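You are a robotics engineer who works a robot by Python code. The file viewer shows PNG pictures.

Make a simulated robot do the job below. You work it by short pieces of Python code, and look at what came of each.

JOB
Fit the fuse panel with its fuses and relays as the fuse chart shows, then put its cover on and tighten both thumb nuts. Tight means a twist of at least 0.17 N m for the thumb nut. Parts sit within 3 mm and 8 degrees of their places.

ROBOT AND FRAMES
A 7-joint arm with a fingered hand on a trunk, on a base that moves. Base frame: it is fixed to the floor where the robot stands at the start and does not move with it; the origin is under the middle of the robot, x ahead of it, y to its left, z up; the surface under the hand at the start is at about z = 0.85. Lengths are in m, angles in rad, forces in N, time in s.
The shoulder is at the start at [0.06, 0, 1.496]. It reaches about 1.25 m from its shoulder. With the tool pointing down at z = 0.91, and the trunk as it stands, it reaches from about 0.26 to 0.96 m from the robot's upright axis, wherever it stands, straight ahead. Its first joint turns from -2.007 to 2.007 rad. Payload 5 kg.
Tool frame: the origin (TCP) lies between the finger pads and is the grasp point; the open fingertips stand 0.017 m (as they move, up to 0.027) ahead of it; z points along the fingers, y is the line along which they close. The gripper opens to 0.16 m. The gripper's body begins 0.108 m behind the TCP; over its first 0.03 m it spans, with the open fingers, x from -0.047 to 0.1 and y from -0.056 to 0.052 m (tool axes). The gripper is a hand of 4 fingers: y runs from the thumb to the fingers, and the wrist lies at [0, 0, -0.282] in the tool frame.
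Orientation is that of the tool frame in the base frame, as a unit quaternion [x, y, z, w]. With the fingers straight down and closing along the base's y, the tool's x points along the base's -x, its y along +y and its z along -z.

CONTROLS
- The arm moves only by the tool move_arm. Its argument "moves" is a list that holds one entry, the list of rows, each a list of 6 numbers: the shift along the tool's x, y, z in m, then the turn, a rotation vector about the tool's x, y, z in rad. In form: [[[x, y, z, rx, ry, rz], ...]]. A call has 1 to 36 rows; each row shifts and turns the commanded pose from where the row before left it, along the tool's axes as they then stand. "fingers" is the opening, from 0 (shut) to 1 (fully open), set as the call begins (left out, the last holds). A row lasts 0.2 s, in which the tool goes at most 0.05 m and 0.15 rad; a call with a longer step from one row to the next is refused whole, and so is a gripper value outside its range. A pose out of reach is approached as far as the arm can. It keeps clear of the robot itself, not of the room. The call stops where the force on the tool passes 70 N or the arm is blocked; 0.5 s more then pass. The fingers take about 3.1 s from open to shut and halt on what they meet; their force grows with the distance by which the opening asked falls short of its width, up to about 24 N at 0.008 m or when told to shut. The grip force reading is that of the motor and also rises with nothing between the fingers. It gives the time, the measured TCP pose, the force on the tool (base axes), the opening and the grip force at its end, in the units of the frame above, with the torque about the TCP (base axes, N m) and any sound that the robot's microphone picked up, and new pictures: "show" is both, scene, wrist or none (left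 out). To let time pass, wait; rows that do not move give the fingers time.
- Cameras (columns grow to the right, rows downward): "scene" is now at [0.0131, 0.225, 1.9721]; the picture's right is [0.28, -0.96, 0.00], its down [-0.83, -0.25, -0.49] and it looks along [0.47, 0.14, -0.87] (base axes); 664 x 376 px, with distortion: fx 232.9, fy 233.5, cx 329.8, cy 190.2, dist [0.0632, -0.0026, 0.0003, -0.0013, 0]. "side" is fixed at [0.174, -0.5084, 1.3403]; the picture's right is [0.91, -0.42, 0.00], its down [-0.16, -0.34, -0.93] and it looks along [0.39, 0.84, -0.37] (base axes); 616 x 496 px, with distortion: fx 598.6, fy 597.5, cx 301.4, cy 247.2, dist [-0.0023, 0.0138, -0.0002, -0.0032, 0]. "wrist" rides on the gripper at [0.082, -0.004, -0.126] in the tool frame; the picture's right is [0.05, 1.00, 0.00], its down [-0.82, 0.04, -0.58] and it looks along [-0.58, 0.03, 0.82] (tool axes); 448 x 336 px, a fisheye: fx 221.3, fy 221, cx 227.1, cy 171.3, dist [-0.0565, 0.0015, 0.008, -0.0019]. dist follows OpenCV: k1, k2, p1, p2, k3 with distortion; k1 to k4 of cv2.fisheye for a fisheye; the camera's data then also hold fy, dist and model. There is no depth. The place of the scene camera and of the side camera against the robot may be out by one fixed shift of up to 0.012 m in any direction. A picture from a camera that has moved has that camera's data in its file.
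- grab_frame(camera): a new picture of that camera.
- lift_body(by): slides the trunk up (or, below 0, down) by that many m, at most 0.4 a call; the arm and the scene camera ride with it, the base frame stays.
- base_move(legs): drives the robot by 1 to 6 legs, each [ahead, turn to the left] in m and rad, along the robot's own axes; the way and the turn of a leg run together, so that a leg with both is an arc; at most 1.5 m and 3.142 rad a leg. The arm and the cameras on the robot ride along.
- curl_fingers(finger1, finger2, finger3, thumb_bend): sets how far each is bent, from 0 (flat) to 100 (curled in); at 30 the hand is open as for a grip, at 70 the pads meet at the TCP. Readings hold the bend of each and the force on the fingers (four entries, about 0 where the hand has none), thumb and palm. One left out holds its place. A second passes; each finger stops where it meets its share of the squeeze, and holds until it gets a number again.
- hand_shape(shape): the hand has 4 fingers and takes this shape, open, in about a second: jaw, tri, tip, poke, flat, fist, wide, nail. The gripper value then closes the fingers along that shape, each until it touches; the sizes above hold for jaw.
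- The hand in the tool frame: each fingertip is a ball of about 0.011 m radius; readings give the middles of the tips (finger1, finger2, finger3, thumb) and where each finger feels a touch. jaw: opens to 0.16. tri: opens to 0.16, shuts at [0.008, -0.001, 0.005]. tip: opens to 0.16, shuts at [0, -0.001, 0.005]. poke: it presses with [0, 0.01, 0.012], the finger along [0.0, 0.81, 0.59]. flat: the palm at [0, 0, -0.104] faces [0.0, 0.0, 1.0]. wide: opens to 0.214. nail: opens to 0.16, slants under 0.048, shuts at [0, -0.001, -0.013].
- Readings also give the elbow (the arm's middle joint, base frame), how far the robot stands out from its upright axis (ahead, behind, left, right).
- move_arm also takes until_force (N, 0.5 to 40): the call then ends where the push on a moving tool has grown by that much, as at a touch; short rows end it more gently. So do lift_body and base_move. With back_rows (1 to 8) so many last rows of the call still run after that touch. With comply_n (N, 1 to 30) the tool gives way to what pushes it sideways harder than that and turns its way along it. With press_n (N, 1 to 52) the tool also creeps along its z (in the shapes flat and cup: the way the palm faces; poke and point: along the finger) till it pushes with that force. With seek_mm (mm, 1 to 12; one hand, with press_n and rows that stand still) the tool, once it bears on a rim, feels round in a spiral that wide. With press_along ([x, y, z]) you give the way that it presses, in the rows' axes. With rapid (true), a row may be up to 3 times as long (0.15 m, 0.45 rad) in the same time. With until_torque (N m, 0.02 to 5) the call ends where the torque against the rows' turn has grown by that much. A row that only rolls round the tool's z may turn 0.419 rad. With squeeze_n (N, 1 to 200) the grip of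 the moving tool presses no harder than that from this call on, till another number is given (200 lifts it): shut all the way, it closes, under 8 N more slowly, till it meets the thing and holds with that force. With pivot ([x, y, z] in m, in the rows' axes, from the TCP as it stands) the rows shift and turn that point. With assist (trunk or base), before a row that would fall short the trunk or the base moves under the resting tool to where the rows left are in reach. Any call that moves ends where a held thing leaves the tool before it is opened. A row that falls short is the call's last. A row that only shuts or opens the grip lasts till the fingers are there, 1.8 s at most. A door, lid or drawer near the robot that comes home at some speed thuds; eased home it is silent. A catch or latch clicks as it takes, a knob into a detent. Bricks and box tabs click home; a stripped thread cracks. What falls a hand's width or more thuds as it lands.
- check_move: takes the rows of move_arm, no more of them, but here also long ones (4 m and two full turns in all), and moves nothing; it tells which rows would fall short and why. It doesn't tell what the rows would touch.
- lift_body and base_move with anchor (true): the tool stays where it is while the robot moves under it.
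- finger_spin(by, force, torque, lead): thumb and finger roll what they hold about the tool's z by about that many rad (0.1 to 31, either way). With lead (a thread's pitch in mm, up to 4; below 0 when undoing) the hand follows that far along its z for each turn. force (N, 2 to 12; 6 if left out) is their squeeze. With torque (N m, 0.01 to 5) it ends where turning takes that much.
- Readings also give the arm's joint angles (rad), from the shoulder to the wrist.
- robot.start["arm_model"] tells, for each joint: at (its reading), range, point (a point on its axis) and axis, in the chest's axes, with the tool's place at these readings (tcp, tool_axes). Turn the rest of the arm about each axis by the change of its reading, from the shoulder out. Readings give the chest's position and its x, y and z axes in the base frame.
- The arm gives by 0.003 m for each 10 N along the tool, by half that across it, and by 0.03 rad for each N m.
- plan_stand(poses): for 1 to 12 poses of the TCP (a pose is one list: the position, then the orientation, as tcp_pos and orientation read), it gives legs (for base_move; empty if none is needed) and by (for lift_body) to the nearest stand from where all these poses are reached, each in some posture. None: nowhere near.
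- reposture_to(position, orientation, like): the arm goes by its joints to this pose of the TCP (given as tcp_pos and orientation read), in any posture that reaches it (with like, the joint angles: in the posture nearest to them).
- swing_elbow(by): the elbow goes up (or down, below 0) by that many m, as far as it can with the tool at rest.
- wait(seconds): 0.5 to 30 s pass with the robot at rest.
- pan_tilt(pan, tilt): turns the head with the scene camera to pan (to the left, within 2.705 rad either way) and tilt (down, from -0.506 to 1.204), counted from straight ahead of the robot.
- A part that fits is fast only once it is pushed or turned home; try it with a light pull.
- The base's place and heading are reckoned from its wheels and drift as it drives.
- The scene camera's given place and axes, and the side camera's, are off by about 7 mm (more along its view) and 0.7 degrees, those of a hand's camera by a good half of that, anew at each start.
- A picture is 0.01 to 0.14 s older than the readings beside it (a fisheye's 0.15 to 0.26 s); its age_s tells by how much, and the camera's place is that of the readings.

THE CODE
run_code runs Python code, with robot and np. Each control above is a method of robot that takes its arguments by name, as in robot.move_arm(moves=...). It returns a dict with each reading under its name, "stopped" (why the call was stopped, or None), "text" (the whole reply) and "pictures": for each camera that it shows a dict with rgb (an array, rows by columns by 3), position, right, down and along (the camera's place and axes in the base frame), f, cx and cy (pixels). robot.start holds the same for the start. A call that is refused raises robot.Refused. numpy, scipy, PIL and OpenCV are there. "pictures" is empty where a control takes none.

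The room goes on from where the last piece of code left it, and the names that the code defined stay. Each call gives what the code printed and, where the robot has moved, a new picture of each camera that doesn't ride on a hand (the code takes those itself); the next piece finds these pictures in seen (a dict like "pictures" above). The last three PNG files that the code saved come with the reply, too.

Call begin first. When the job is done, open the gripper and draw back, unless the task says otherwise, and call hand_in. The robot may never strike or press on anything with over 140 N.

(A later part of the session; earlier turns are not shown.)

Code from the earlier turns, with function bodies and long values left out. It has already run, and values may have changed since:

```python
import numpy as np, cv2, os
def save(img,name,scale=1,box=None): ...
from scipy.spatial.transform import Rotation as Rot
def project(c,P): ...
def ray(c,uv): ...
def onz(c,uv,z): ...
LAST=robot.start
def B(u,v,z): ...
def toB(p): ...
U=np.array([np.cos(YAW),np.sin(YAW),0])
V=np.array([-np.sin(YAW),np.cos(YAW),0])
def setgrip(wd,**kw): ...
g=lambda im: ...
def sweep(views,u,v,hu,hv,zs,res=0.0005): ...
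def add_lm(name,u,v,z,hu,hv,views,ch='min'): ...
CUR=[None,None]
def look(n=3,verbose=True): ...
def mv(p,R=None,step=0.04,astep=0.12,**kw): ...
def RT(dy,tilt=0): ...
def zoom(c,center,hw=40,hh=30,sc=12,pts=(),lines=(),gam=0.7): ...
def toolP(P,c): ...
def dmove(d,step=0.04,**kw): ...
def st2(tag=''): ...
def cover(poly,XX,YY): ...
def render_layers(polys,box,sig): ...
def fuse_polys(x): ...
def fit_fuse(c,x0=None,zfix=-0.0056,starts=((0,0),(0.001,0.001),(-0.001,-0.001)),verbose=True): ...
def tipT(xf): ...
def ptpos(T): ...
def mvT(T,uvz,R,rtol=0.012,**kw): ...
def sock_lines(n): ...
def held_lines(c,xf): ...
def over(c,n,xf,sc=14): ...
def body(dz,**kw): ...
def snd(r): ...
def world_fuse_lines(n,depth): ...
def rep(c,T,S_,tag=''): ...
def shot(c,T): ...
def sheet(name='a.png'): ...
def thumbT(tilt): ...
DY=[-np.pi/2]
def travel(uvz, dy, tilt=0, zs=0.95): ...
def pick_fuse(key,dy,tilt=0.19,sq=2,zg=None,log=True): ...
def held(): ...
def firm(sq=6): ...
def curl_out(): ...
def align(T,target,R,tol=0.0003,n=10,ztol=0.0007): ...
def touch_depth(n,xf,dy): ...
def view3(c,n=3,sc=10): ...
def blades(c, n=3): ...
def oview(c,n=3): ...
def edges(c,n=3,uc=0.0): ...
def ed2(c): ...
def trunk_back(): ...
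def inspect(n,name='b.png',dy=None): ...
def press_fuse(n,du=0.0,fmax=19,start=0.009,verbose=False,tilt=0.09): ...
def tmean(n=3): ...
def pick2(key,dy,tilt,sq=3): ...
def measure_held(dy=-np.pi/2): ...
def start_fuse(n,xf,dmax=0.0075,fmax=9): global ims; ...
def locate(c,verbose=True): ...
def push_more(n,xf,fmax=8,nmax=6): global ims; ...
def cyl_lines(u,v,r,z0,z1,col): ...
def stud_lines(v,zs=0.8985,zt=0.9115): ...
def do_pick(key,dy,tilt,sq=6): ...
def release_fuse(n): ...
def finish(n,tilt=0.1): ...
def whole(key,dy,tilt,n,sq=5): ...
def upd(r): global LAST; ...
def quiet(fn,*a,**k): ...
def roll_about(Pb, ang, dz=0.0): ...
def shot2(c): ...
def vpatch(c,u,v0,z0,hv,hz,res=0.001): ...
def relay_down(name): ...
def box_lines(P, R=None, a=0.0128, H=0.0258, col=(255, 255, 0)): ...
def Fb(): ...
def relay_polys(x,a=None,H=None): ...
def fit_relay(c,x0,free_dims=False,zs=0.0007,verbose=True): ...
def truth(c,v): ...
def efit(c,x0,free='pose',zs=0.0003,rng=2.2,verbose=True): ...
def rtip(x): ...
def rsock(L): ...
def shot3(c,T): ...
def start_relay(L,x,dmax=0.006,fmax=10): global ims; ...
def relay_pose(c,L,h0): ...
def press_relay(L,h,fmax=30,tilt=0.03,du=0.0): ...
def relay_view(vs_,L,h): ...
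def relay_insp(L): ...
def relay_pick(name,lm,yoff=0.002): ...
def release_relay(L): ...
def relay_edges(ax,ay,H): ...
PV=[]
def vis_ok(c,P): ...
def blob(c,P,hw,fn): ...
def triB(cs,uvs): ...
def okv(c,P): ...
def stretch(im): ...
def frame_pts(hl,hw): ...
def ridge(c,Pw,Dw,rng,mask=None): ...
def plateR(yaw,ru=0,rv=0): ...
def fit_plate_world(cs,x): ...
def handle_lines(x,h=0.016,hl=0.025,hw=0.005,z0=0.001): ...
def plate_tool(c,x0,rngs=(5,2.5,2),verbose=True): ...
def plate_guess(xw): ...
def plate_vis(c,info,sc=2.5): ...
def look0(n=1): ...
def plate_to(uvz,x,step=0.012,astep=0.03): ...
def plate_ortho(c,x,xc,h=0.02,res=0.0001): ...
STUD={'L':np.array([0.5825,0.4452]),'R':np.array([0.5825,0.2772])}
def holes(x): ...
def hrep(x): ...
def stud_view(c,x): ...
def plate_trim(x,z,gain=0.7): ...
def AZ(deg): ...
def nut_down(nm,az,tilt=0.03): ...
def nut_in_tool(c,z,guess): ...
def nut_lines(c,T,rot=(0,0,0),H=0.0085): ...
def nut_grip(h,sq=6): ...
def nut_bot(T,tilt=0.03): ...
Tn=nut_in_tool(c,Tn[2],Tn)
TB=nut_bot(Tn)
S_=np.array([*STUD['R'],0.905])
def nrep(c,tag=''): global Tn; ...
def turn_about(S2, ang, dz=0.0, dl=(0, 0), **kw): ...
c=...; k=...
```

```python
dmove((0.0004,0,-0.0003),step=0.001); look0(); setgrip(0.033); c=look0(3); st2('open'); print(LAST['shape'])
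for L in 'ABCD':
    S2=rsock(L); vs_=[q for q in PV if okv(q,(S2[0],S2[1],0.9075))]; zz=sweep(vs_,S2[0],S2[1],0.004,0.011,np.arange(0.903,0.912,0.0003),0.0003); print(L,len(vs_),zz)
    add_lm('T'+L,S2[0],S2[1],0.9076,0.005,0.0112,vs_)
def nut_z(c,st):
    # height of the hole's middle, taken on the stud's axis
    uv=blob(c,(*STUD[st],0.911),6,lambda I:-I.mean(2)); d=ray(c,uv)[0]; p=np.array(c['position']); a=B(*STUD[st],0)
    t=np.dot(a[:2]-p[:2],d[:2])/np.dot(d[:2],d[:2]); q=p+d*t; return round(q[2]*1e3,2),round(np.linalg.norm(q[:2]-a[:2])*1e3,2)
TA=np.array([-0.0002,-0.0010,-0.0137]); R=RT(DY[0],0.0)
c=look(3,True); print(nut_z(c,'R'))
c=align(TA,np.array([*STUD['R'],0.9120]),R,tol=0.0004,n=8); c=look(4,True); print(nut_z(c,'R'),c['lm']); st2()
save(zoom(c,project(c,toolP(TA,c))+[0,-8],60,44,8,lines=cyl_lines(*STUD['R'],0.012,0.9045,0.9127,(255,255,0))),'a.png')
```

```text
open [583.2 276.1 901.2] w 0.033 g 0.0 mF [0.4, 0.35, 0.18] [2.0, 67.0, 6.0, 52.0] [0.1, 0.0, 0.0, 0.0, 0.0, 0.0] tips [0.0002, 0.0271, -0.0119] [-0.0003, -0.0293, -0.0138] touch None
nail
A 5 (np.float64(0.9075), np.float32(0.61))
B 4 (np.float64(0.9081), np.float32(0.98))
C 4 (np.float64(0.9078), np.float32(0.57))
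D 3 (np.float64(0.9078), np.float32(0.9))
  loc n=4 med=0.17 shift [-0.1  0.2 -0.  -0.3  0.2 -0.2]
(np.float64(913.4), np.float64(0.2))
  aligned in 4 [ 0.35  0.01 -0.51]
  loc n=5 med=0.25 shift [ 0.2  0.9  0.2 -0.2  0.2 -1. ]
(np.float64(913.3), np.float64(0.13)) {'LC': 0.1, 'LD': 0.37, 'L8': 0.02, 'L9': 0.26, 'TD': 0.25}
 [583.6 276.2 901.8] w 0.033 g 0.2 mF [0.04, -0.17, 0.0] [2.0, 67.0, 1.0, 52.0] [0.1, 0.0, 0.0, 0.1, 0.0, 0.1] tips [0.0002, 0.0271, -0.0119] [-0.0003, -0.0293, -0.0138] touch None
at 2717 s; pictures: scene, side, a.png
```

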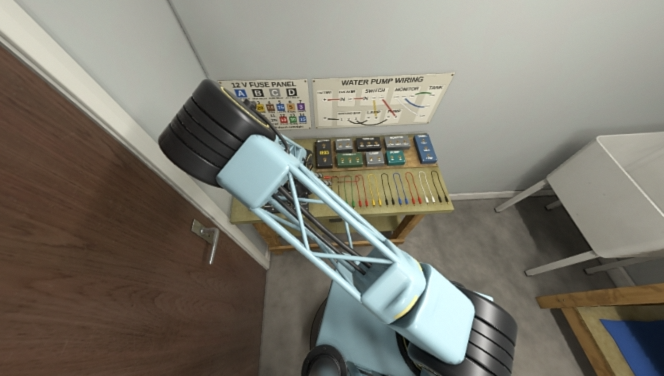

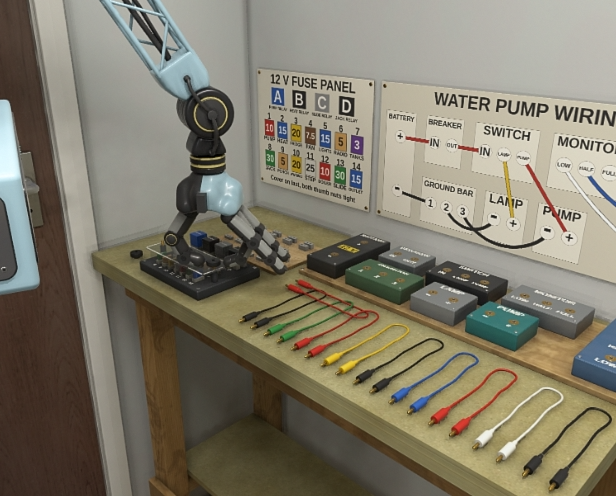

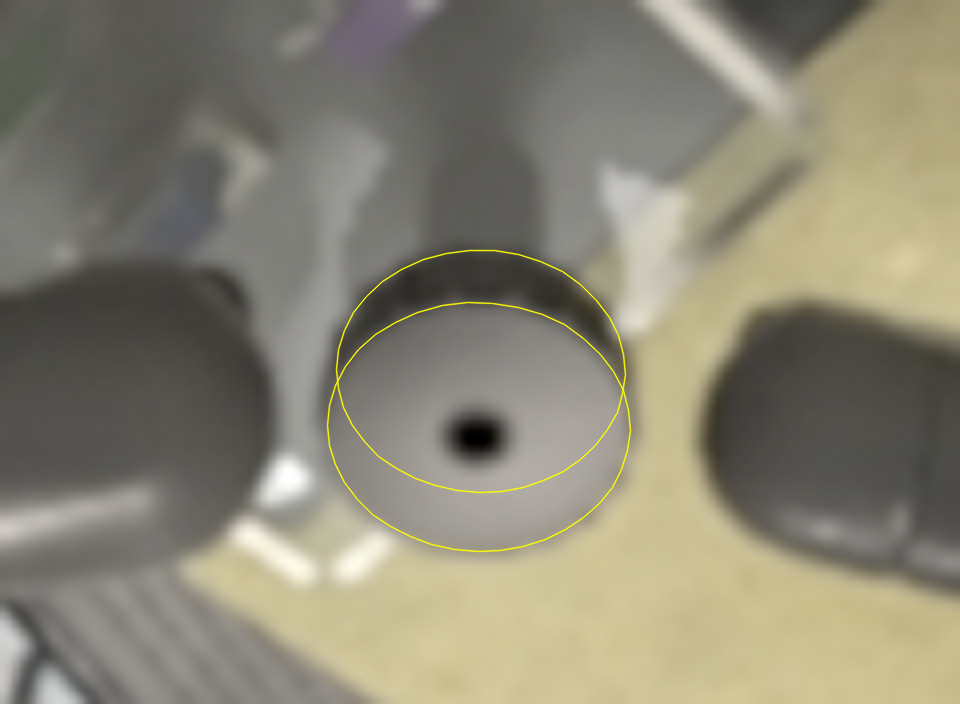

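```python
r=upd(robot.finger_spin(by=3.2,force=5,torque=0.15,lead=0.8)); print(r['text'])
c=look(4,True); print(nut_z(c,'R')); st2(); print(ptpos(TA))
save(zoom(c,project(c,toolP(TA,c))+[0,-8],60,44,8,lines=cyl_lines(*STUD['R'],0.012,0.9045,0.9127,(255,255,0))),'a.png')
```

```text
t: 2735.8
tcp_pos: [0.4569, 0.4534, 0.8981]
orientation: [0.878, 0.478, 0.0, -0.002]
ft_force: [0.1, 0.1, -0.7]
mean force: [0.27, -0.18, 0.09]
wrist_torque: [-0.04, 0.02, 0.04]
gripper_width: 0.0286
gripper_force: 0.1
shape: nail
bend: [2.0, 68.0, 2.0, 53.0]
finger forces: [0.0, 0.0, 0.0, 0.1, 0.0, 0.1]
fingertips: [[0.0297, 0.1242, -0.0144], [0.0, 0.0252, -0.0114], [-0.0296, 0.1244, -0.0143], [0.0006, -0.0282, -0.0142]]
joint angles: [-1.122, 0.977, -0.335, 1.908, 0.803, 0.394, 0.742]
elbow: [0.2615, 0.3859, 1.5955]
trunk travel left (down, up): [-0.704, 0.286]
robot x, y, heading: [-0.0006, 0.0005, -0.004]
stands out: [0.596, 0.31, 0.552, 0.35]
chest position: [-0.0001, 0.0, 1.3487]
chest axes: [[1.0, 0.0, -0.0001], [0.0, 1.0, -0.0003], [0.0001, 0.0003, 1.0]]
head pan, tilt: [0.29, 1.054]
fingers rolled: 3.194
strokes: 3
  loc n=5 med=0.23 shift [ 0.4  0.8 -0.  -0.3  0.3 -0.6]
(np.float64(913.06), np.float64(0.22))
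 [583.2 276.8 901.8] w 0.0286 g 0.1 mF [0.11, 0.06, 0.09] [2.0, 68.0, 2.0, 53.0] [0.0, 0.0, 0.0, 0.1, 0.1, 0.0] tips [0.0, 0.0252, -0.0114] [0.0006, -0.0282, -0.0142] touch None
[0.5825 0.2779 0.9115]
at 2737 s; pictures: scene, side, a.png
```

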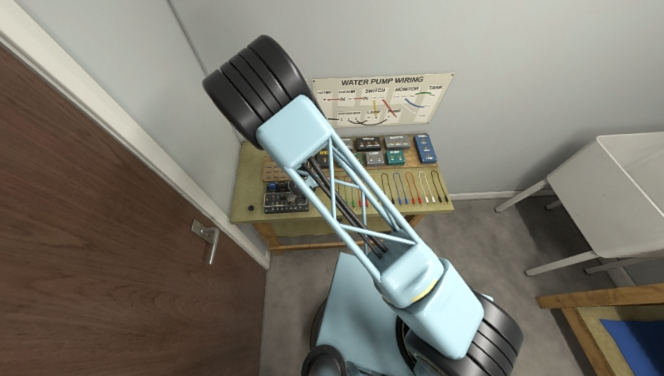

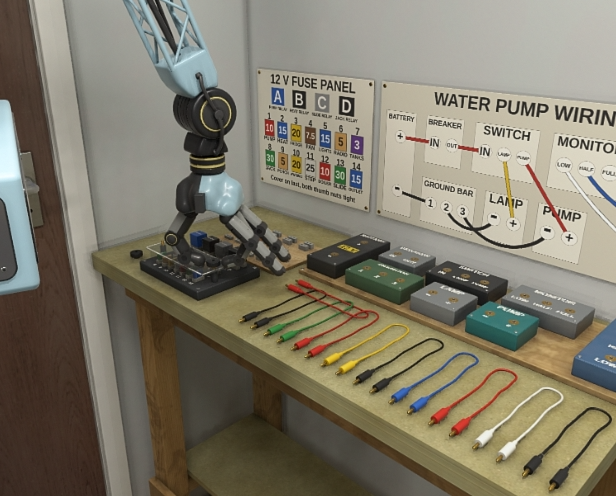

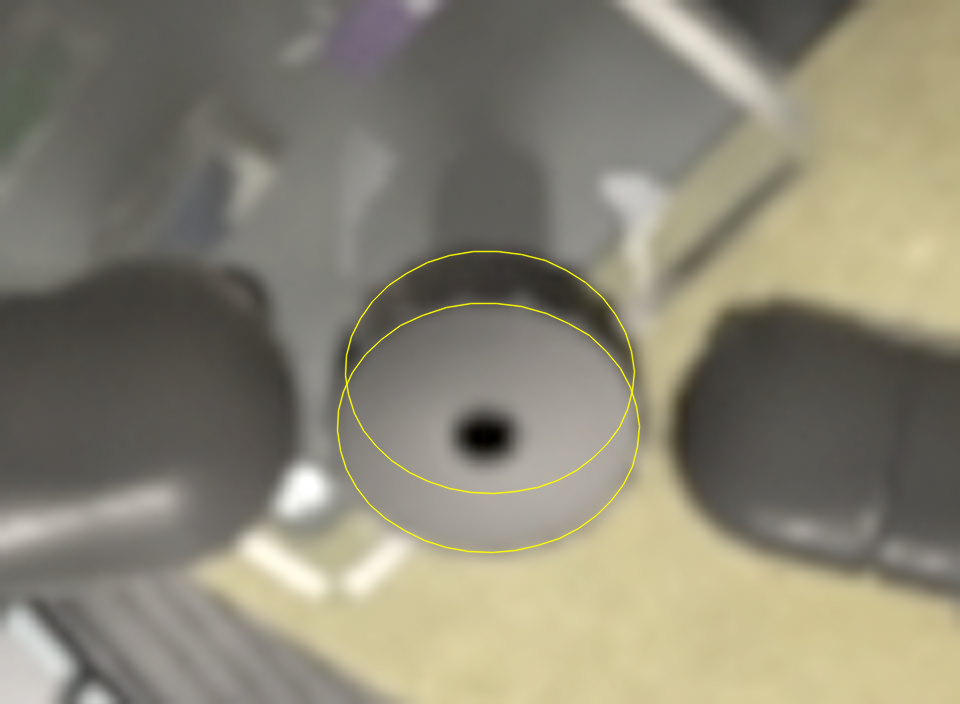

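```python
def extra(r): return [l for l in r['text'].split('\n') if l.split(':')[0] not in ('t','tcp_pos','orientation','ft_force','mean force','wrist_torque','gripper_width','gripper_force','shape','bend','finger forces','fingertips','joint angles','elbow','trunk travel left (down, up)','robot x, y, heading','stands out','chest position','chest axes','head pan, tilt')]
def spin(st,by,force=5,torque=0.15,lead=0.8):
    r=upd(robot.finger_spin(by=by,force=force,torque=torque,lead=lead)); ex=extra(r); c=look0(4)
    print(ex,r['stopped'],'nut',nut_z(c,st),'TA',(ptpos(TA)*1e3).round(1),'F',LAST['mean force'],LAST['finger forces'],'n',c['n']); return r,c
for k in range(3):
    r,c=spin('R',6.3)
    if r['stopped'] or r.get('fingers rolled',6.3)<6.0 or LAST['mean force'][2]>1.5: break
save(zoom(c,project(c,toolP(TA,c))+[0,-8],60,44,8,lines=cyl_lines(*STUD['R'],0.012,0.9045,0.9127,(255,255,0))),'a.png')
```

```text
['fingers rolled: 6.301', 'strokes: 4'] None nut (np.float64(912.28), np.float64(0.31)) TA [582.4 277.8 911.7] F [0.01, 0.01, -0.18] [0.0, 0.1, 0.0, 0.1, 0.1, 0.0] n 5
['fingers rolled: 6.301', 'strokes: 4'] None nut (np.float64(911.77), np.float64(0.2)) TA [582.4 277.3 911.2] F [0.12, -0.03, 0.0] [0.0, 0.1, 0.0, 0.1, 0.0, 0.0] n 6
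['fingers rolled: 6.301', 'strokes: 4'] None nut (np.float64(910.64), np.float64(0.26)) TA [582.4 277.2 911. ] F [0.08, -0.36, 0.0] [0.0, 0.0, 0.0, 0.0, 0.0, 0.0] n 6
at 2827 s; pictures: scene, side, a.png
```

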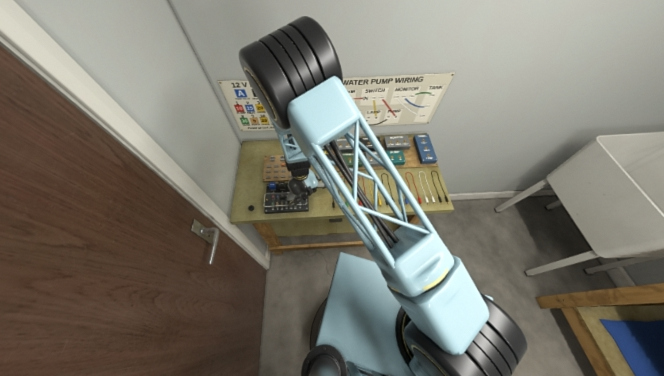

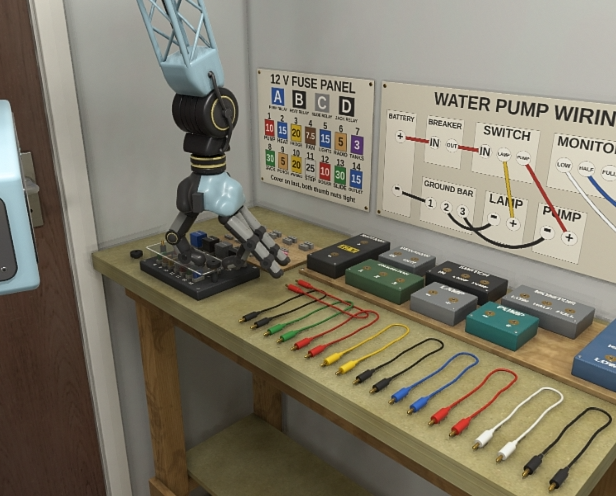

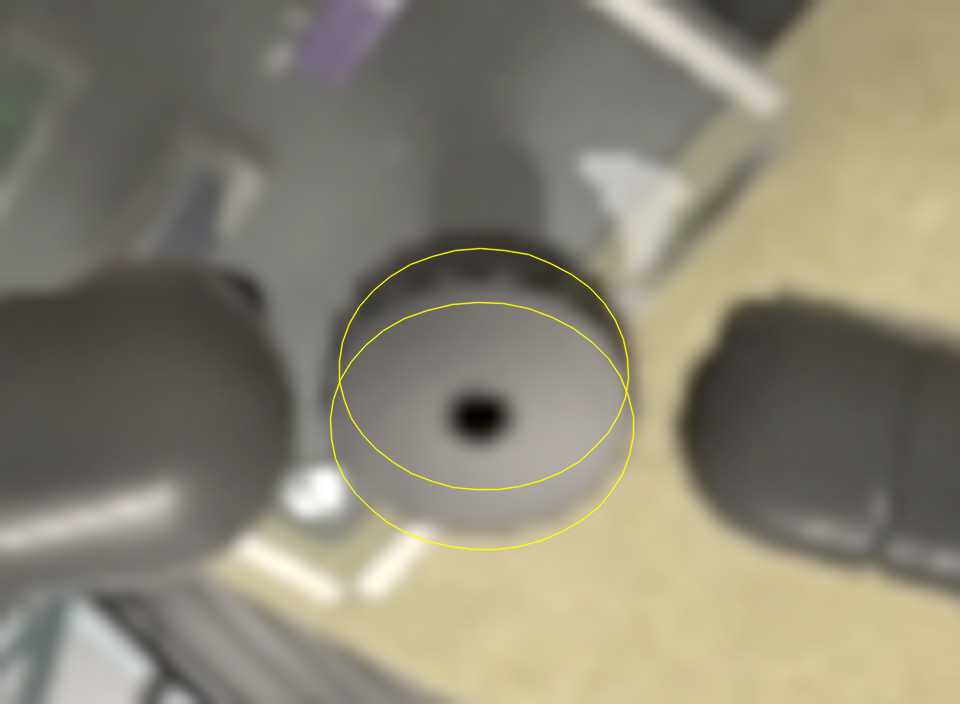

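```python
R=RT(DY[0],0.0); c=align(TA,np.array([*STUD['R'],0.9101]),R,tol=0.0004,n=6,ztol=0.0003); st2()
r,c=spin('R',6.3,force=7,torque=0.2,lead=0.3)
print(r['text'][-300:])
save(zoom(c,project(c,toolP(TA,c))+[0,-8],60,44,8,lines=cyl_lines(*STUD['R'],0.012,0.9015,0.910,(255,255,0))),'a.png')
```

```text
aligned in 3 [-0.22 -0.13 -0.28]
 [583.  276.  900.1] w 0.0288 g 0.0 mF [-0.15, -0.26, 0.35] [3.0, 68.0, 2.0, 53.0] [0.1, 0.0, 0.0, 0.0, 0.0, 0.0] tips [0.0001, 0.0244, -0.0106] [0.0002, -0.0287, -0.0143] touch None
['fingers rolled: 2.548', 'strokes: 6', 'stopped: the twist at the wrist rose to the torque asked for'] the twist at the wrist rose to the torque asked for nut (np.float64(910.41), np.float64(0.15)) TA [581.9 276.5 911.1] F [0.05, 0.17, -0.12] [0.1, 0.1, 0.1, 0.0, 0.0, 0.0] n 7
 0.0005, -0.004]
stands out: [0.599, 0.31, 0.561, 0.35]
chest position: [-0.0001, -0.0001, 1.3487]
chest axes: [[1.0, 0.0, -0.0001], [0.0, 1.0, -0.0003], [0.0001, 0.0003, 1.0]]
head pan, tilt: [0.29, 1.054]
fingers rolled: 2.548
strokes: 6
stopped: the twist at the wrist rose to the torque asked for
at 2874 s; pictures: scene, side, a.png
```

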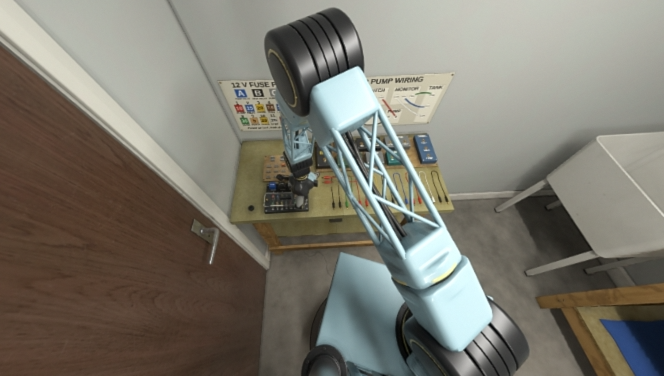

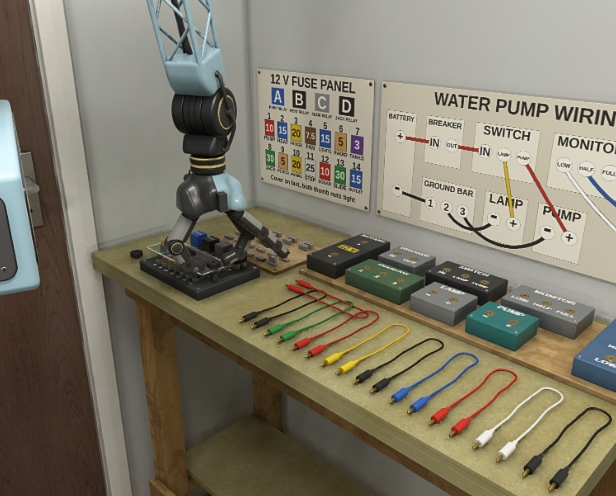

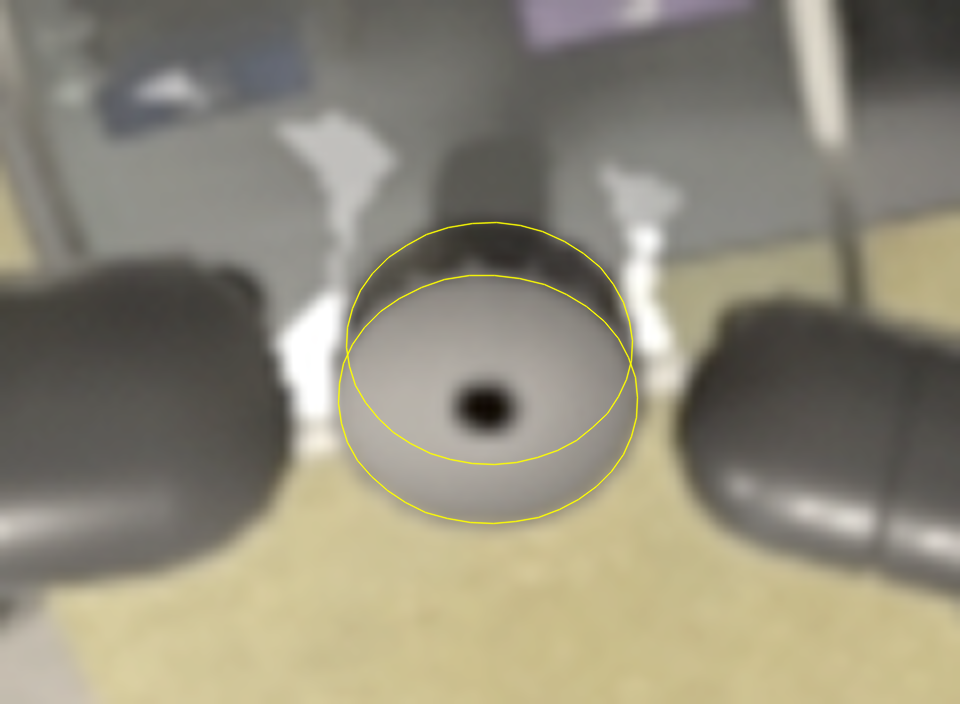

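```python
def cur_dy():
    y=toB(CUR[1].apply([0,1,0])); return np.arctan2(y[1],y[0])-np.pi/2
def tq(n=12):
    T_=[];F_=[]
    for i in range(n):
        upd(robot.wait(seconds=0.5)); T_.append(LAST['wrist_torque']); F_.append(LAST['mean force'])
    return np.mean(T_,0),toB(np.mean(F_,0)),np.std(T_,0)[2]/np.sqrt(n)
DY[0]=cur_dy(); print(np.degrees(DY[0])+90)
mvT(TA,np.array([*STUD['R'],0.9115]),RT(AZ(-30)),step=0.002,astep=0.08); DY[0]=AZ(-30); look0()
c=align(TA,np.array([*STUD['R'],0.9099]),RT(DY[0]),tol=0.0004,n=6,ztol=0.0003); st2()
t0,f0,sd=tq(20); print('open',t0.round(3),f0.round(2),round(sd,4))
setgrip(0.012,squeeze_n=20); upd(robot.wait(seconds=1)); c=look0(3); st2('closed'); print(LAST['fingertips'])
t1,f1,sd=tq(12); print('closed',(t1-t0).round(3),f1.round(2),nut_z(c,'R'))
save(zoom(c,project(c,toolP(TA,c))+[0,-8],60,44,8),'a.png')
```

```text
-15.878879125442907
  aligned in 5 [0.07 0.3  0.1 ]
 [583.7 276.7 900.3] w 0.0289 g 0.0 mF [0.13, 0.02, 0.15] [2.0, 68.0, 1.0, 53.0] [0.0, 0.0, 0.0, 0.1, 0.1, 0.0] tips [-0.0001, 0.0244, -0.0121] [0.0002, -0.0287, -0.0143] touch None
open [ 0.001 -0.001 -0.004] [ 0.1  -0.05 -0.02] 0.0053
closed [583.8 276.8 899.7] w 0.0192 g 20.0 mF [0.31, 0.41, 0.06] [26.0, 71.0, 28.0, 55.0] [0.1, 16.5, 0.0, 0.0, 16.3, 0.0] tips [0.0003, 0.0192, -0.0129] [-0.0005, -0.0228, -0.0156] touch [None, [-0.0021, 0.0116, -0.013], None, [0.0007, -0.0128, -0.0133]]
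[[0.0302, 0.095, 0.0046], [0.0003, 0.0192, -0.0129], [-0.0299, 0.0938, 0.0045], [-0.0005, -0.0228, -0.0156]]
closed [0.001 0.02  0.078] [0.44 0.39 0.01] (np.float64(910.49), np.float64(0.33))
at 2902 s; pictures: scene, side, a.png
```

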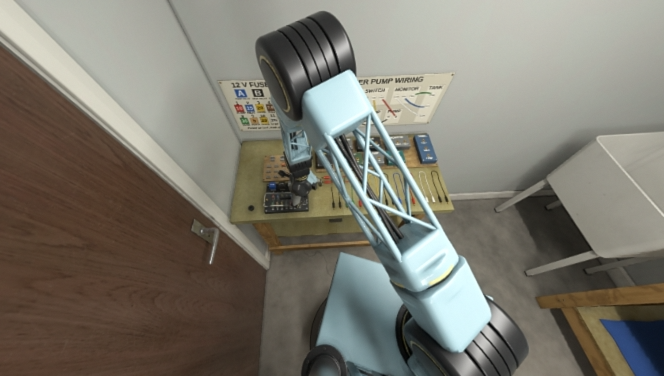

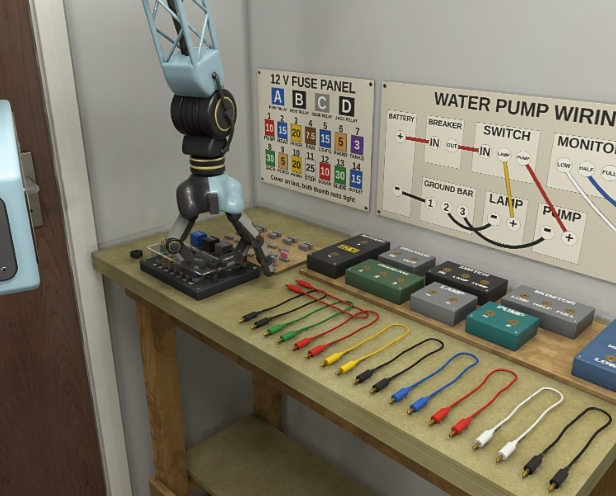

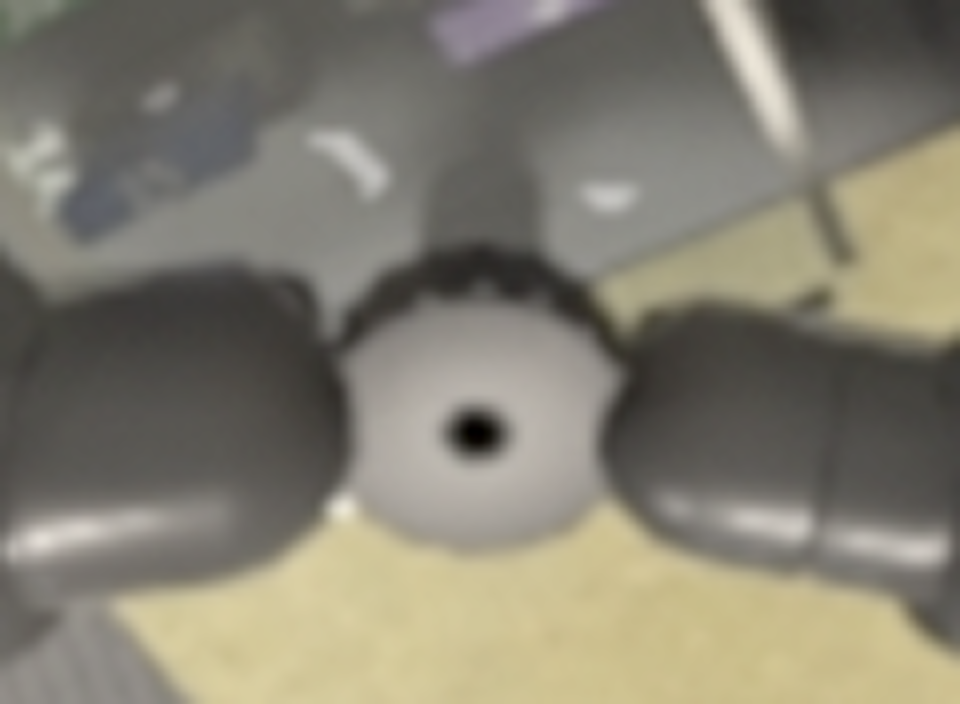

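```python
def twist(t0,goal=0.25,nmax=14,dang=2.0,azmin=-64,st='R'):
    global TB
    TB=TA.copy(); log=[]
    for k in range(nmax):
        r=turn_about(None,np.radians(dang)); s_=snd(r); t1,f1,sd=tq(8); ff=LAST['finger forces']; a=np.degrees(DY[0])+90
        print('az %.1f Tz %.3f'%(a,t1[2]-t0[2]),'F',f1.round(1),ff,LAST.get('touch'),s_)
        log.append(t1[2]-t0[2])
        if log[-1]>goal or max(ff[0],ff[2])>0.6 or r['stopped'] or a<azmin or s_: break
    return log
log=twist(t0)
c=look0(3); print(nut_z(c,'R')); save(zoom(c,project(c,toolP(TA,c))+[0,-8],60,44,8),'a.png')
```

```text
az -32.0 Tz 0.107 F [-0.5 -1.  -0.1] [0.0, 16.6, 0.0, 0.0, 16.5, 0.0] [None, [-0.0005, 0.0112, -0.0111], None, [-0.0003, -0.0131, -0.0136]] []
az -34.0 Tz 0.126 F [-0.7 -1.3 -0. ] [0.0, 17.0, 0.1, 0.0, 16.4, 0.0] [None, [-0.001, 0.0126, -0.0119], None, [0.0006, -0.0127, -0.013]] []
az -36.0 Tz 0.129 F [-0.9 -1.5 -0. ] [0.0, 17.1, 0.0, 0.0, 16.2, 0.0] [None, [-0.0009, 0.012, -0.0119], None, [-0.0017, -0.013, -0.013]] []
az -38.0 Tz 0.118 F [ 1.6 -1.9  0.1] [0.0, 18.1, 0.0, 0.0, 14.8, 0.0] [None, [-0.0003, 0.0129, -0.012], None, [-0.0012, -0.0126, -0.014]] []
az -40.0 Tz 0.100 F [-0.3 -2.   0. ] [0.0, 17.1, 0.0, 0.0, 14.5, 0.0] [None, [-0.0002, 0.0109, -0.0117], None, [-0.0015, -0.013, -0.013]] []
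az -42.0 Tz 0.081 F [-0.1 -1.1 -0.1] [0.1, 16.5, 0.0, 0.0, 14.8, 0.2] [None, [-0.0006, 0.011, -0.0127], None, [-0.0022, -0.014, -0.0124]] []
az -44.0 Tz 0.035 F [1.5 1.1 0.5] [0.1, 17.0, 0.1, 0.0, 16.5, 0.0] [None, [0.0009, 0.0111, -0.0113], None, [-0.0023, -0.0122, -0.0127]] []
az -46.0 Tz 0.062 F [ 2.5 -0.8  0.8] [0.0, 16.6, 0.0, 0.0, 14.4, 0.0] [None, [0.0009, 0.0122, -0.0118], None, [-0.0015, -0.013, -0.0128]] []
az -48.0 Tz 0.084 F [ 0.2 -0.9  0.9] [0.1, 15.8, 0.0, 0.1, 15.0, 0.1] [None, [0.0016, 0.0112, -0.0122], None, [-0.0013, -0.013, -0.0129]] []
az -50.0 Tz 0.086 F [ 2.1 -1.4  0.8] [0.0, 16.2, 0.0, 0.0, 13.6, 0.0] [None, [0.0012, 0.0103, -0.0121], None, [-0.0005, -0.0133, -0.0132]] []
az -52.0 Tz 0.117 F [ 2.5 -1.5  0. ] [0.1, 15.7, 0.0, 0.0, 12.8, 0.0] [None, [0.0006, 0.0108, -0.0119], None, [-0.0004, -0.0129, -0.0134]] []
az -54.0 Tz 0.139 F [ 0.4 -1.3  0. ] [0.0, 15.2, 0.0, 0.1, 14.1, 0.0] [None, [0.0001, 0.0106, -0.0122], None, [0.0, -0.0136, -0.0133]] []
az -56.0 Tz 0.144 F [ 0.3 -0.6  0.3] [0.0, 15.1, 0.0, 0.1, 14.6, 0.0] [None, [0.0, 0.011, -0.0124], None, [-0.0002, -0.0134, -0.0129]] []
az -58.0 Tz 0.157 F [-0.1 -1.1  0.7] [0.1, 15.6, 0.0, 0.0, 15.0, 0.0] [None, [0.0, 0.011, -0.0129], None, [-0.0003, -0.0124, -0.0131]] []
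(np.float64(910.22), np.float64(0.11))
at 2966 s; pictures: scene, side, a.png
```

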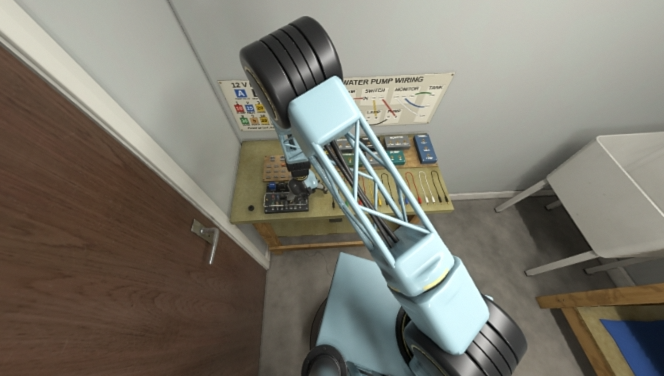

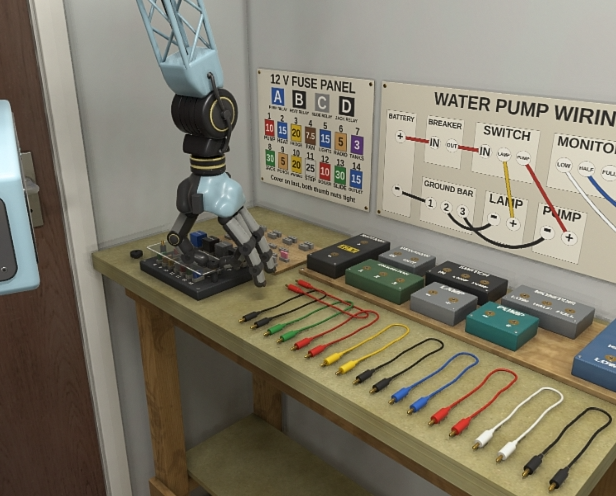

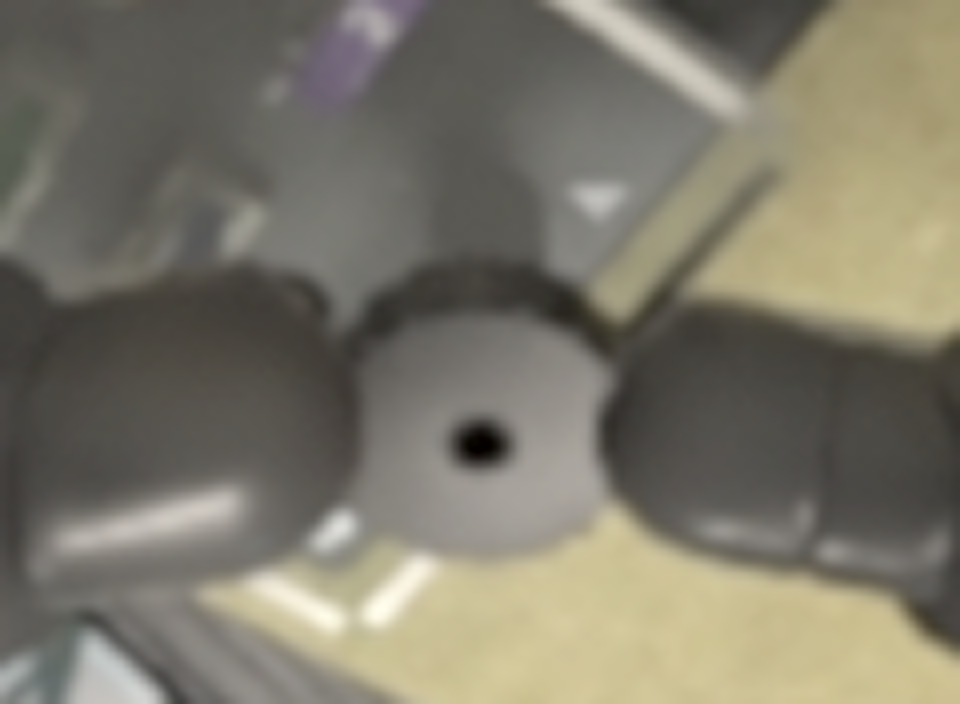

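```python
def knurl(c,st,z=0.9100,r=0.0124):
    a=np.radians(np.arange(0,360,1.0)); rr=np.linspace(0.009,0.015,25); P=B(*STUD[st],z)+rr[:,None,None]*(np.cos(a)[:,None]*U+np.sin(a)[:,None]*V)
    uv=project(c,P.reshape(-1,3)).reshape(len(rr),len(a),2).astype(np.float32); return cv2.remap(c['rgb'],uv[...,0],uv[...,1],cv2.INTER_CUBIC)
def regrip(st,az,z=0.9099,sq=200):
    setgrip(0.031); look0(); body(0.0015); look0()
    mvT(TA,np.array([*STUD[st],0.9115]),RT(AZ(az)),step=0.002,astep=0.08); DY[0]=AZ(az); look0()
    align(TA,np.array([*STUD[st],z]),RT(DY[0]),tol=0.0004,n=6,ztol=0.0003); c0=look0(6)
    t0,f0,sd=tq(12); setgrip(0.012,squeeze_n=sq); upd(robot.wait(seconds=0.5)); look0(); st2('closed'); t1,f1,sd=tq(8); print('  pre-torque',(t1-t0).round(3),f1.round(1))
    return c0,t0,t1[2]-t0[2]
def fast_twist(t0,ut,ang=0.5,step=0.05):
    n=int(round(ang/step)); a0=np.degrees(cur_dy())+90
    r=upd(robot.move_arm(moves=[[[0,0,0,0,0,step]]*n],until_torque=float(ut))); Ts=[r['wrist_torque'][2]]; s_=snd(r); print('  stopped:',r['stopped'],s_)
    for i in range(8): upd(robot.wait(seconds=0.5)); Ts.append(LAST['wrist_torque'][2])
    look0(); DY[0]=cur_dy(); print('  az %.1f -> %.1f'%(a0,np.degrees(DY[0])+90),'Tz',(np.array(Ts)-t0[2]).round(2),'mean %.3f'%(np.mean(Ts)-t0[2])); st2(); return Ts
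cA,t0,pre=regrip('R',-28)
Ts=fast_twist(t0,np.clip(0.25-pre,0.1,0.3),0.55)
```

```text
aligned in 5 [ 0.09 -0.17  0.19]
closed [583.6 276.3 900.2] w 0.0183 g 19.0 mF [-0.35, 0.08, 0.34] [27.0, 71.0, 23.0, 55.0] [0.0, 17.0, 0.0, 0.0, 17.4, 0.1] tips [0.0005, 0.0187, -0.0114] [-0.0001, -0.0228, -0.0162] touch [None, [-0.0013, 0.0109, -0.0123], None, [0.0012, -0.0124, -0.0132]]
  pre-torque [0.007 0.01  0.092] [-0.4  0.3  0.4]
  stopped: None []
  az -28.2 -> -59.4 Tz [0.2  0.18 0.16 0.2  0.16 0.22 0.18 0.18 0.14] mean 0.178
 [583.9 275.7 900.8] w 0.0183 g 18.9 mF [0.06, -1.2, 2.88] [27.0, 72.0, 27.0, 55.0] [0.0, 16.6, 0.0, 0.1, 16.5, 0.0] tips [0.0001, 0.018, -0.0123] [-0.0001, -0.0228, -0.0162] touch [None, [-0.0008, 0.0103, -0.0101], None, [0.0013, -0.0141, -0.0123]]
at 3001 s; pictures: scene, side
```

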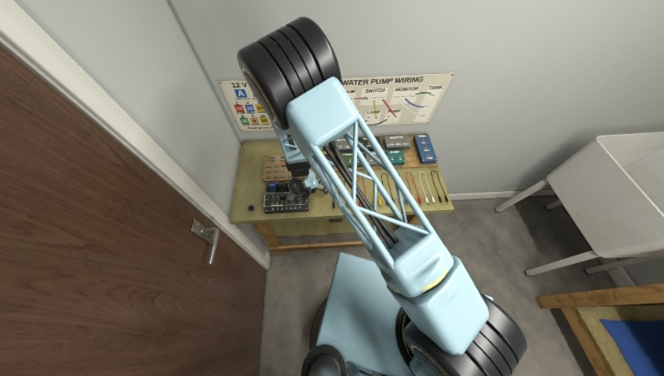

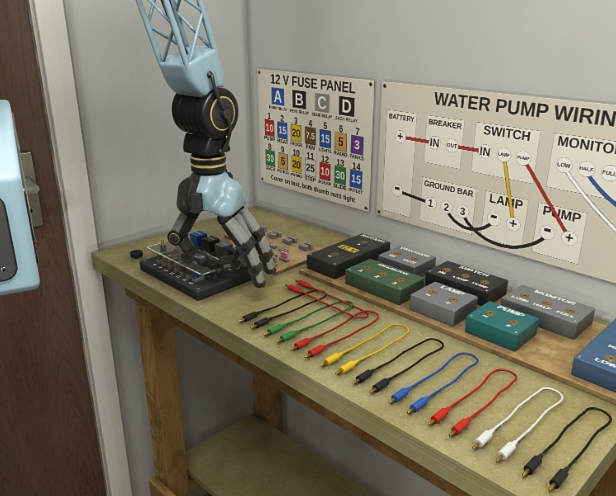

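```python
setgrip(0.031); look0(); body(0.0015); look0()
mvT(TA,np.array([*STUD['R'],0.9115]),RT(AZ(-28)),step=0.002,astep=0.08); DY[0]=AZ(-28); look0()
align(TA,np.array([*STUD['R'],0.9099]),RT(DY[0]),tol=0.0004,n=6,ztol=0.0003); cB=look0(8)
def polar(c,st,z=0.9100):
    uv=blob(c,(*STUD[st],z),6,lambda I:-I.mean(2)); P0=onz(c,uv,z)[0]
    a=np.radians(np.arange(0,360,0.3)); rr=np.linspace(0.015,0.009,70); P=P0+rr[:,None,None]*(np.cos(a)[:,None]*U+np.sin(a)[:,None]*V)
    uv=project(c,P.reshape(-1,3)).reshape(len(rr),len(a),2).astype(np.float32); im=g(cv2.remap(c['rgb'],uv[...,0],uv[...,1],cv2.INTER_CUBIC)).copy()
    for d in range(0,360,30): cv2.putText(im,str(d),(int(d/0.3),10),0,0.35,(255,255,0),1); cv2.line(im,(int(d/0.3),62),(int(d/0.3),69),(255,255,0),1)
    return im
print(nut_z(cA,'R'),nut_z(cB,'R'))
save(np.vstack([polar(q,'R') for q in (cA,cB)]),'b.png',1.1)
save(np.hstack([zoom(q,project(q,B(*STUD['R'],0.910))+[0,-4],26,26,12) for q in (cA,cB)]),'a.png')
```

```text
aligned in 1 [ 0.17  0.26 -0.02]
(np.float64(910.52), np.float64(0.31)) (np.float64(910.54), np.float64(0.26))
at 3009 s; pictures: scene, side, b.png, a.png
```

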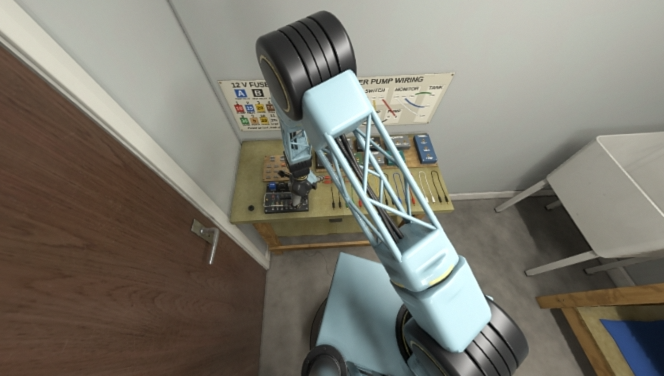

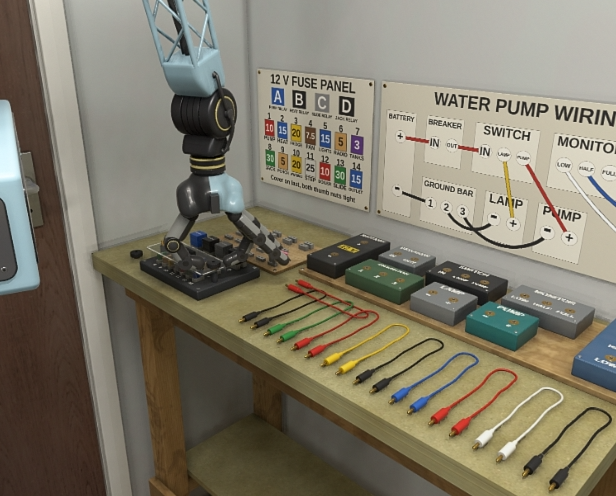

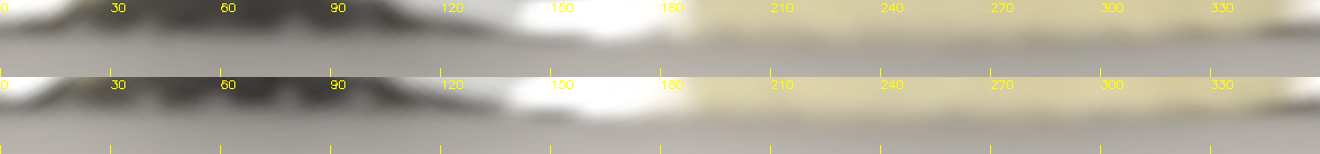

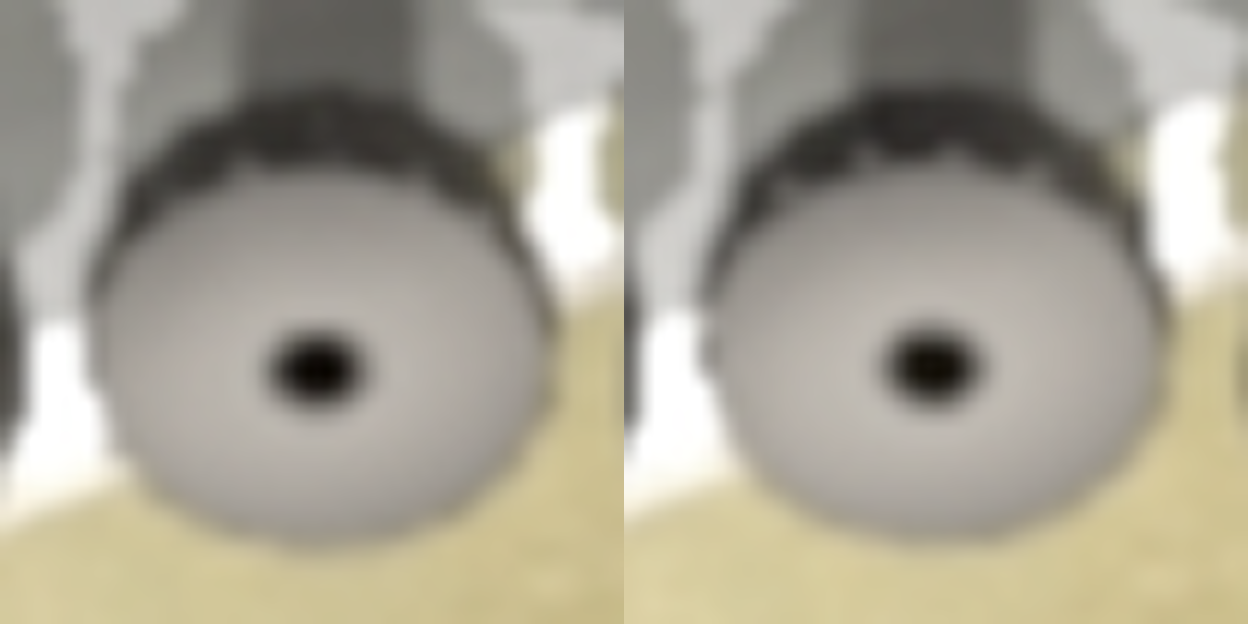

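```python
TAn=TA.copy(); TAt=np.array([-0.0002,-0.0012,0.0042])
def to_tip(st,az):
    dmove((0,0,0.02),step=0.005); look0(); mvT(TAt,np.array([*STUD[st],0.95]),RT(AZ(az)),step=0.015); DY[0]=AZ(az)
    upd(robot.hand_shape(shape='tip')); setgrip(0.031,squeeze_n=200); look0(); print(LAST['fingertips'])
def tip_down(st,az,tilt=0.0):
    R=RT(AZ(az),tilt); DY[0]=AZ(az)
    mvT(TAt,np.array([*STUD[st],0.925]),R,step=0.01); look0()
    align(TAt,np.array([*STUD[st],0.9145]),R,tol=0.0004,n=6)
    for k in range(8):
        if max(LAST['finger forces'])>0.4: break
        body(-0.0007); look0(); print('  ',(ptpos(TAt)*1e3).round(1),LAST['finger forces'],LAST.get('touch'))
        if ptpos(TAt)[2]<0.9095: break
to_tip('R',-25); tip_down('R',-25)
c=look0(6); save(zoom(c,project(c,B(*STUD['R'],0.91))+[0,-8],60,44,8),'a.png')
```

```text
[[0.03, 0.1254, -0.0145], [-0.0005, 0.0259, 0.0064], [-0.0304, 0.1225, -0.0129], [0.0003, -0.0278, 0.0039]]
  aligned in 4 [-0.02 -0.02 -0.48]
   [582.6 277.5 912.7] [0.0, 0.0, 0.0, 0.1, 0.0, 0.0] None
   [582.6 277.5 912.7] [0.0, 0.1, 0.0, 0.0, 0.0, 0.1] None
   [582.5 276.9 911.8] [0.1, 0.0, 0.0, 0.0, 0.0, 0.1] None
   [582.7 277.1 911.6] [0.0, 0.0, 0.0, 0.1, 0.1, 0.0] None
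   [581.9 277.5 911.1] [0.0, 0.1, 0.0, 0.0, 2.8, 0.0] [None, None, None, [-0.0003, -0.0306, 0.0194]]
at 3032 s; pictures: scene, side, a.png
```

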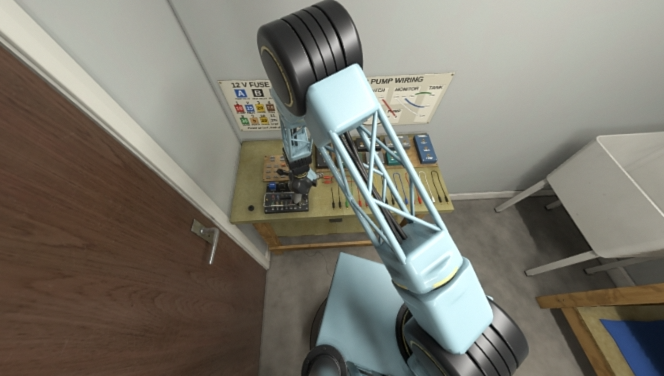

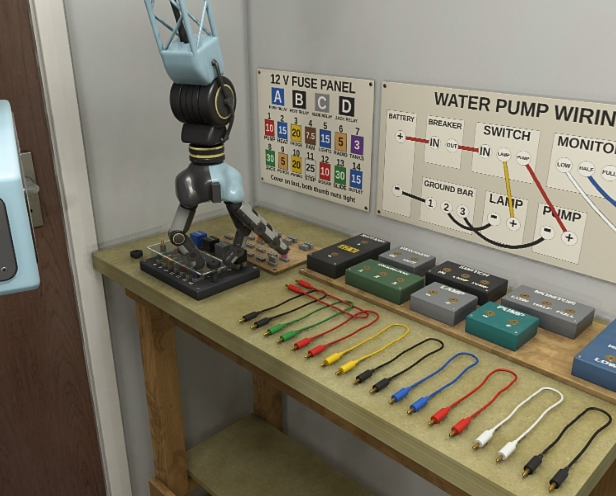

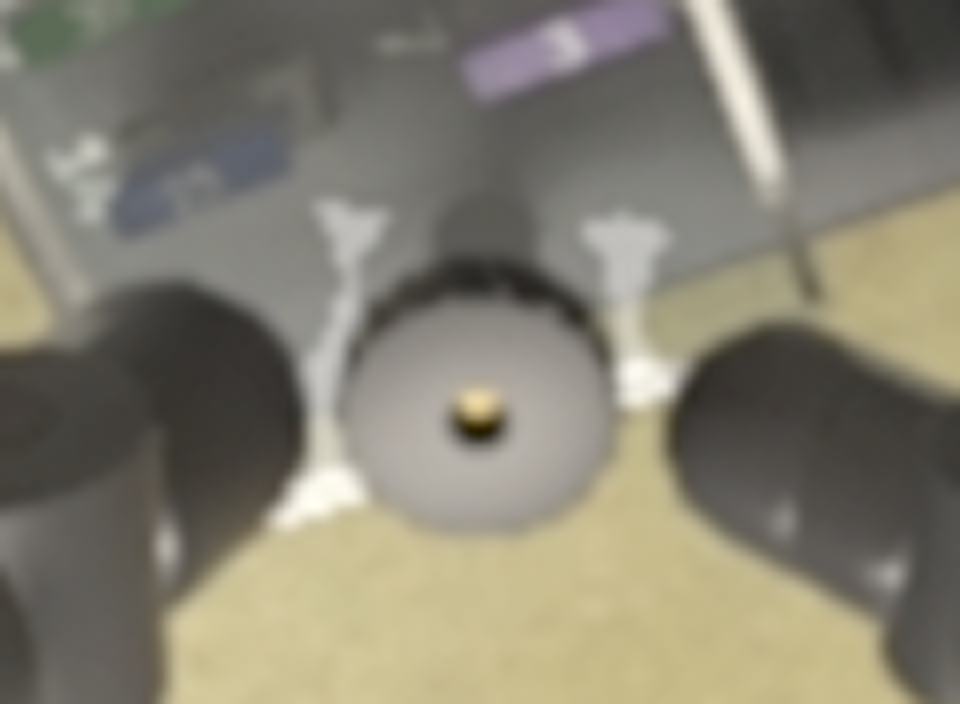

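```python
cC=c; TA=TAt.copy()
def tip_grip():
    for k in range(3):
        if max(LAST['finger forces'])<0.4: break
        body(0.0006); look0()
    t0,f0,sd=tq(12); setgrip(0.012,squeeze_n=200); upd(robot.wait(seconds=0.5)); look0(); st2('closed'); t1,f1,sd=tq(8); print('  pre-torque',(t1-t0).round(3),f1.round(1),(ptpos(TA)*1e3).round(1))
    return t0,t1[2]-t0[2]
t0,pre=tip_grip()
log=twist(t0,goal=0.235,nmax=9,dang=3.0,azmin=-58)
```

```text
closed [583.4 276.6 920.1] w 0.0195 g 23.4 mF [-1.2, 0.52, 1.49] [27.0, 66.0, 22.0, 65.0] [0.0, 19.5, 0.0, 0.0, 20.6, 0.0] tips [-0.0006, 0.0192, 0.0061] [-0.0004, -0.0208, 0.003] touch [None, [-0.0006, 0.0116, 0.0076], None, [0.0008, -0.0131, 0.0075]]
  pre-torque [0.012 0.058 0.078] [-1.1  0.7  1.6] [582.1 277.3 911.9]
az -28.0 Tz 0.154 F [-0.4 -1.   0.9] [0.0, 19.6, 0.0, 0.1, 19.4, 0.0] [None, [-0.0014, 0.0113, 0.0065], None, [0.0003, -0.0127, 0.0077]] []
az -31.0 Tz 0.187 F [-1.1  2.2  1.9] [0.0, 19.4, 0.0, 0.1, 20.9, 0.1] [None, [-0.0012, 0.0113, 0.007], None, [0.0009, -0.0126, 0.0065]] []
az -34.0 Tz 0.209 F [-0.7  0.4  3.5] [0.1, 20.7, 0.0, 0.0, 21.5, 0.0] [None, [-0.001, 0.0122, 0.0068], None, [0.0008, -0.0134, 0.0073]] []
az -37.0 Tz 0.221 F [-0.8  0.9  3.5] [0.1, 20.6, 0.0, 0.1, 21.8, 0.0] [None, [-0.0013, 0.0116, 0.007], None, [0.0011, -0.0143, 0.0073]] []
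az -40.0 Tz 0.217 F [-0.6  0.9  3.6] [0.0, 20.3, 0.0, 0.0, 21.2, 0.0] [None, [-0.0022, 0.0123, 0.0068], None, [0.0018, -0.0131, 0.006]] []
az -43.0 Tz 0.227 F [-0.7 -0.1  3.6] [0.0, 20.6, 0.0, 0.0, 21.0, 0.0] [None, [-0.0009, 0.0123, 0.0068], None, [0.0018, -0.0133, 0.0066]] []
az -46.0 Tz 0.229 F [-0.9  0.3  3.9] [0.0, 20.1, 0.2, 0.0, 21.1, 0.1] [None, [-0.0018, 0.0119, 0.0073], None, [0.0012, -0.0128, 0.0088]] []
az -49.0 Tz 0.236 F [-1.1  1.1  4.1] [0.0, 19.4, 0.0, 0.1, 21.1, 0.0] [None, [-0.0017, 0.0124, 0.0076], None, [0.0003, -0.0134, 0.008]] []
at 3086 s; pictures: scene, side
```

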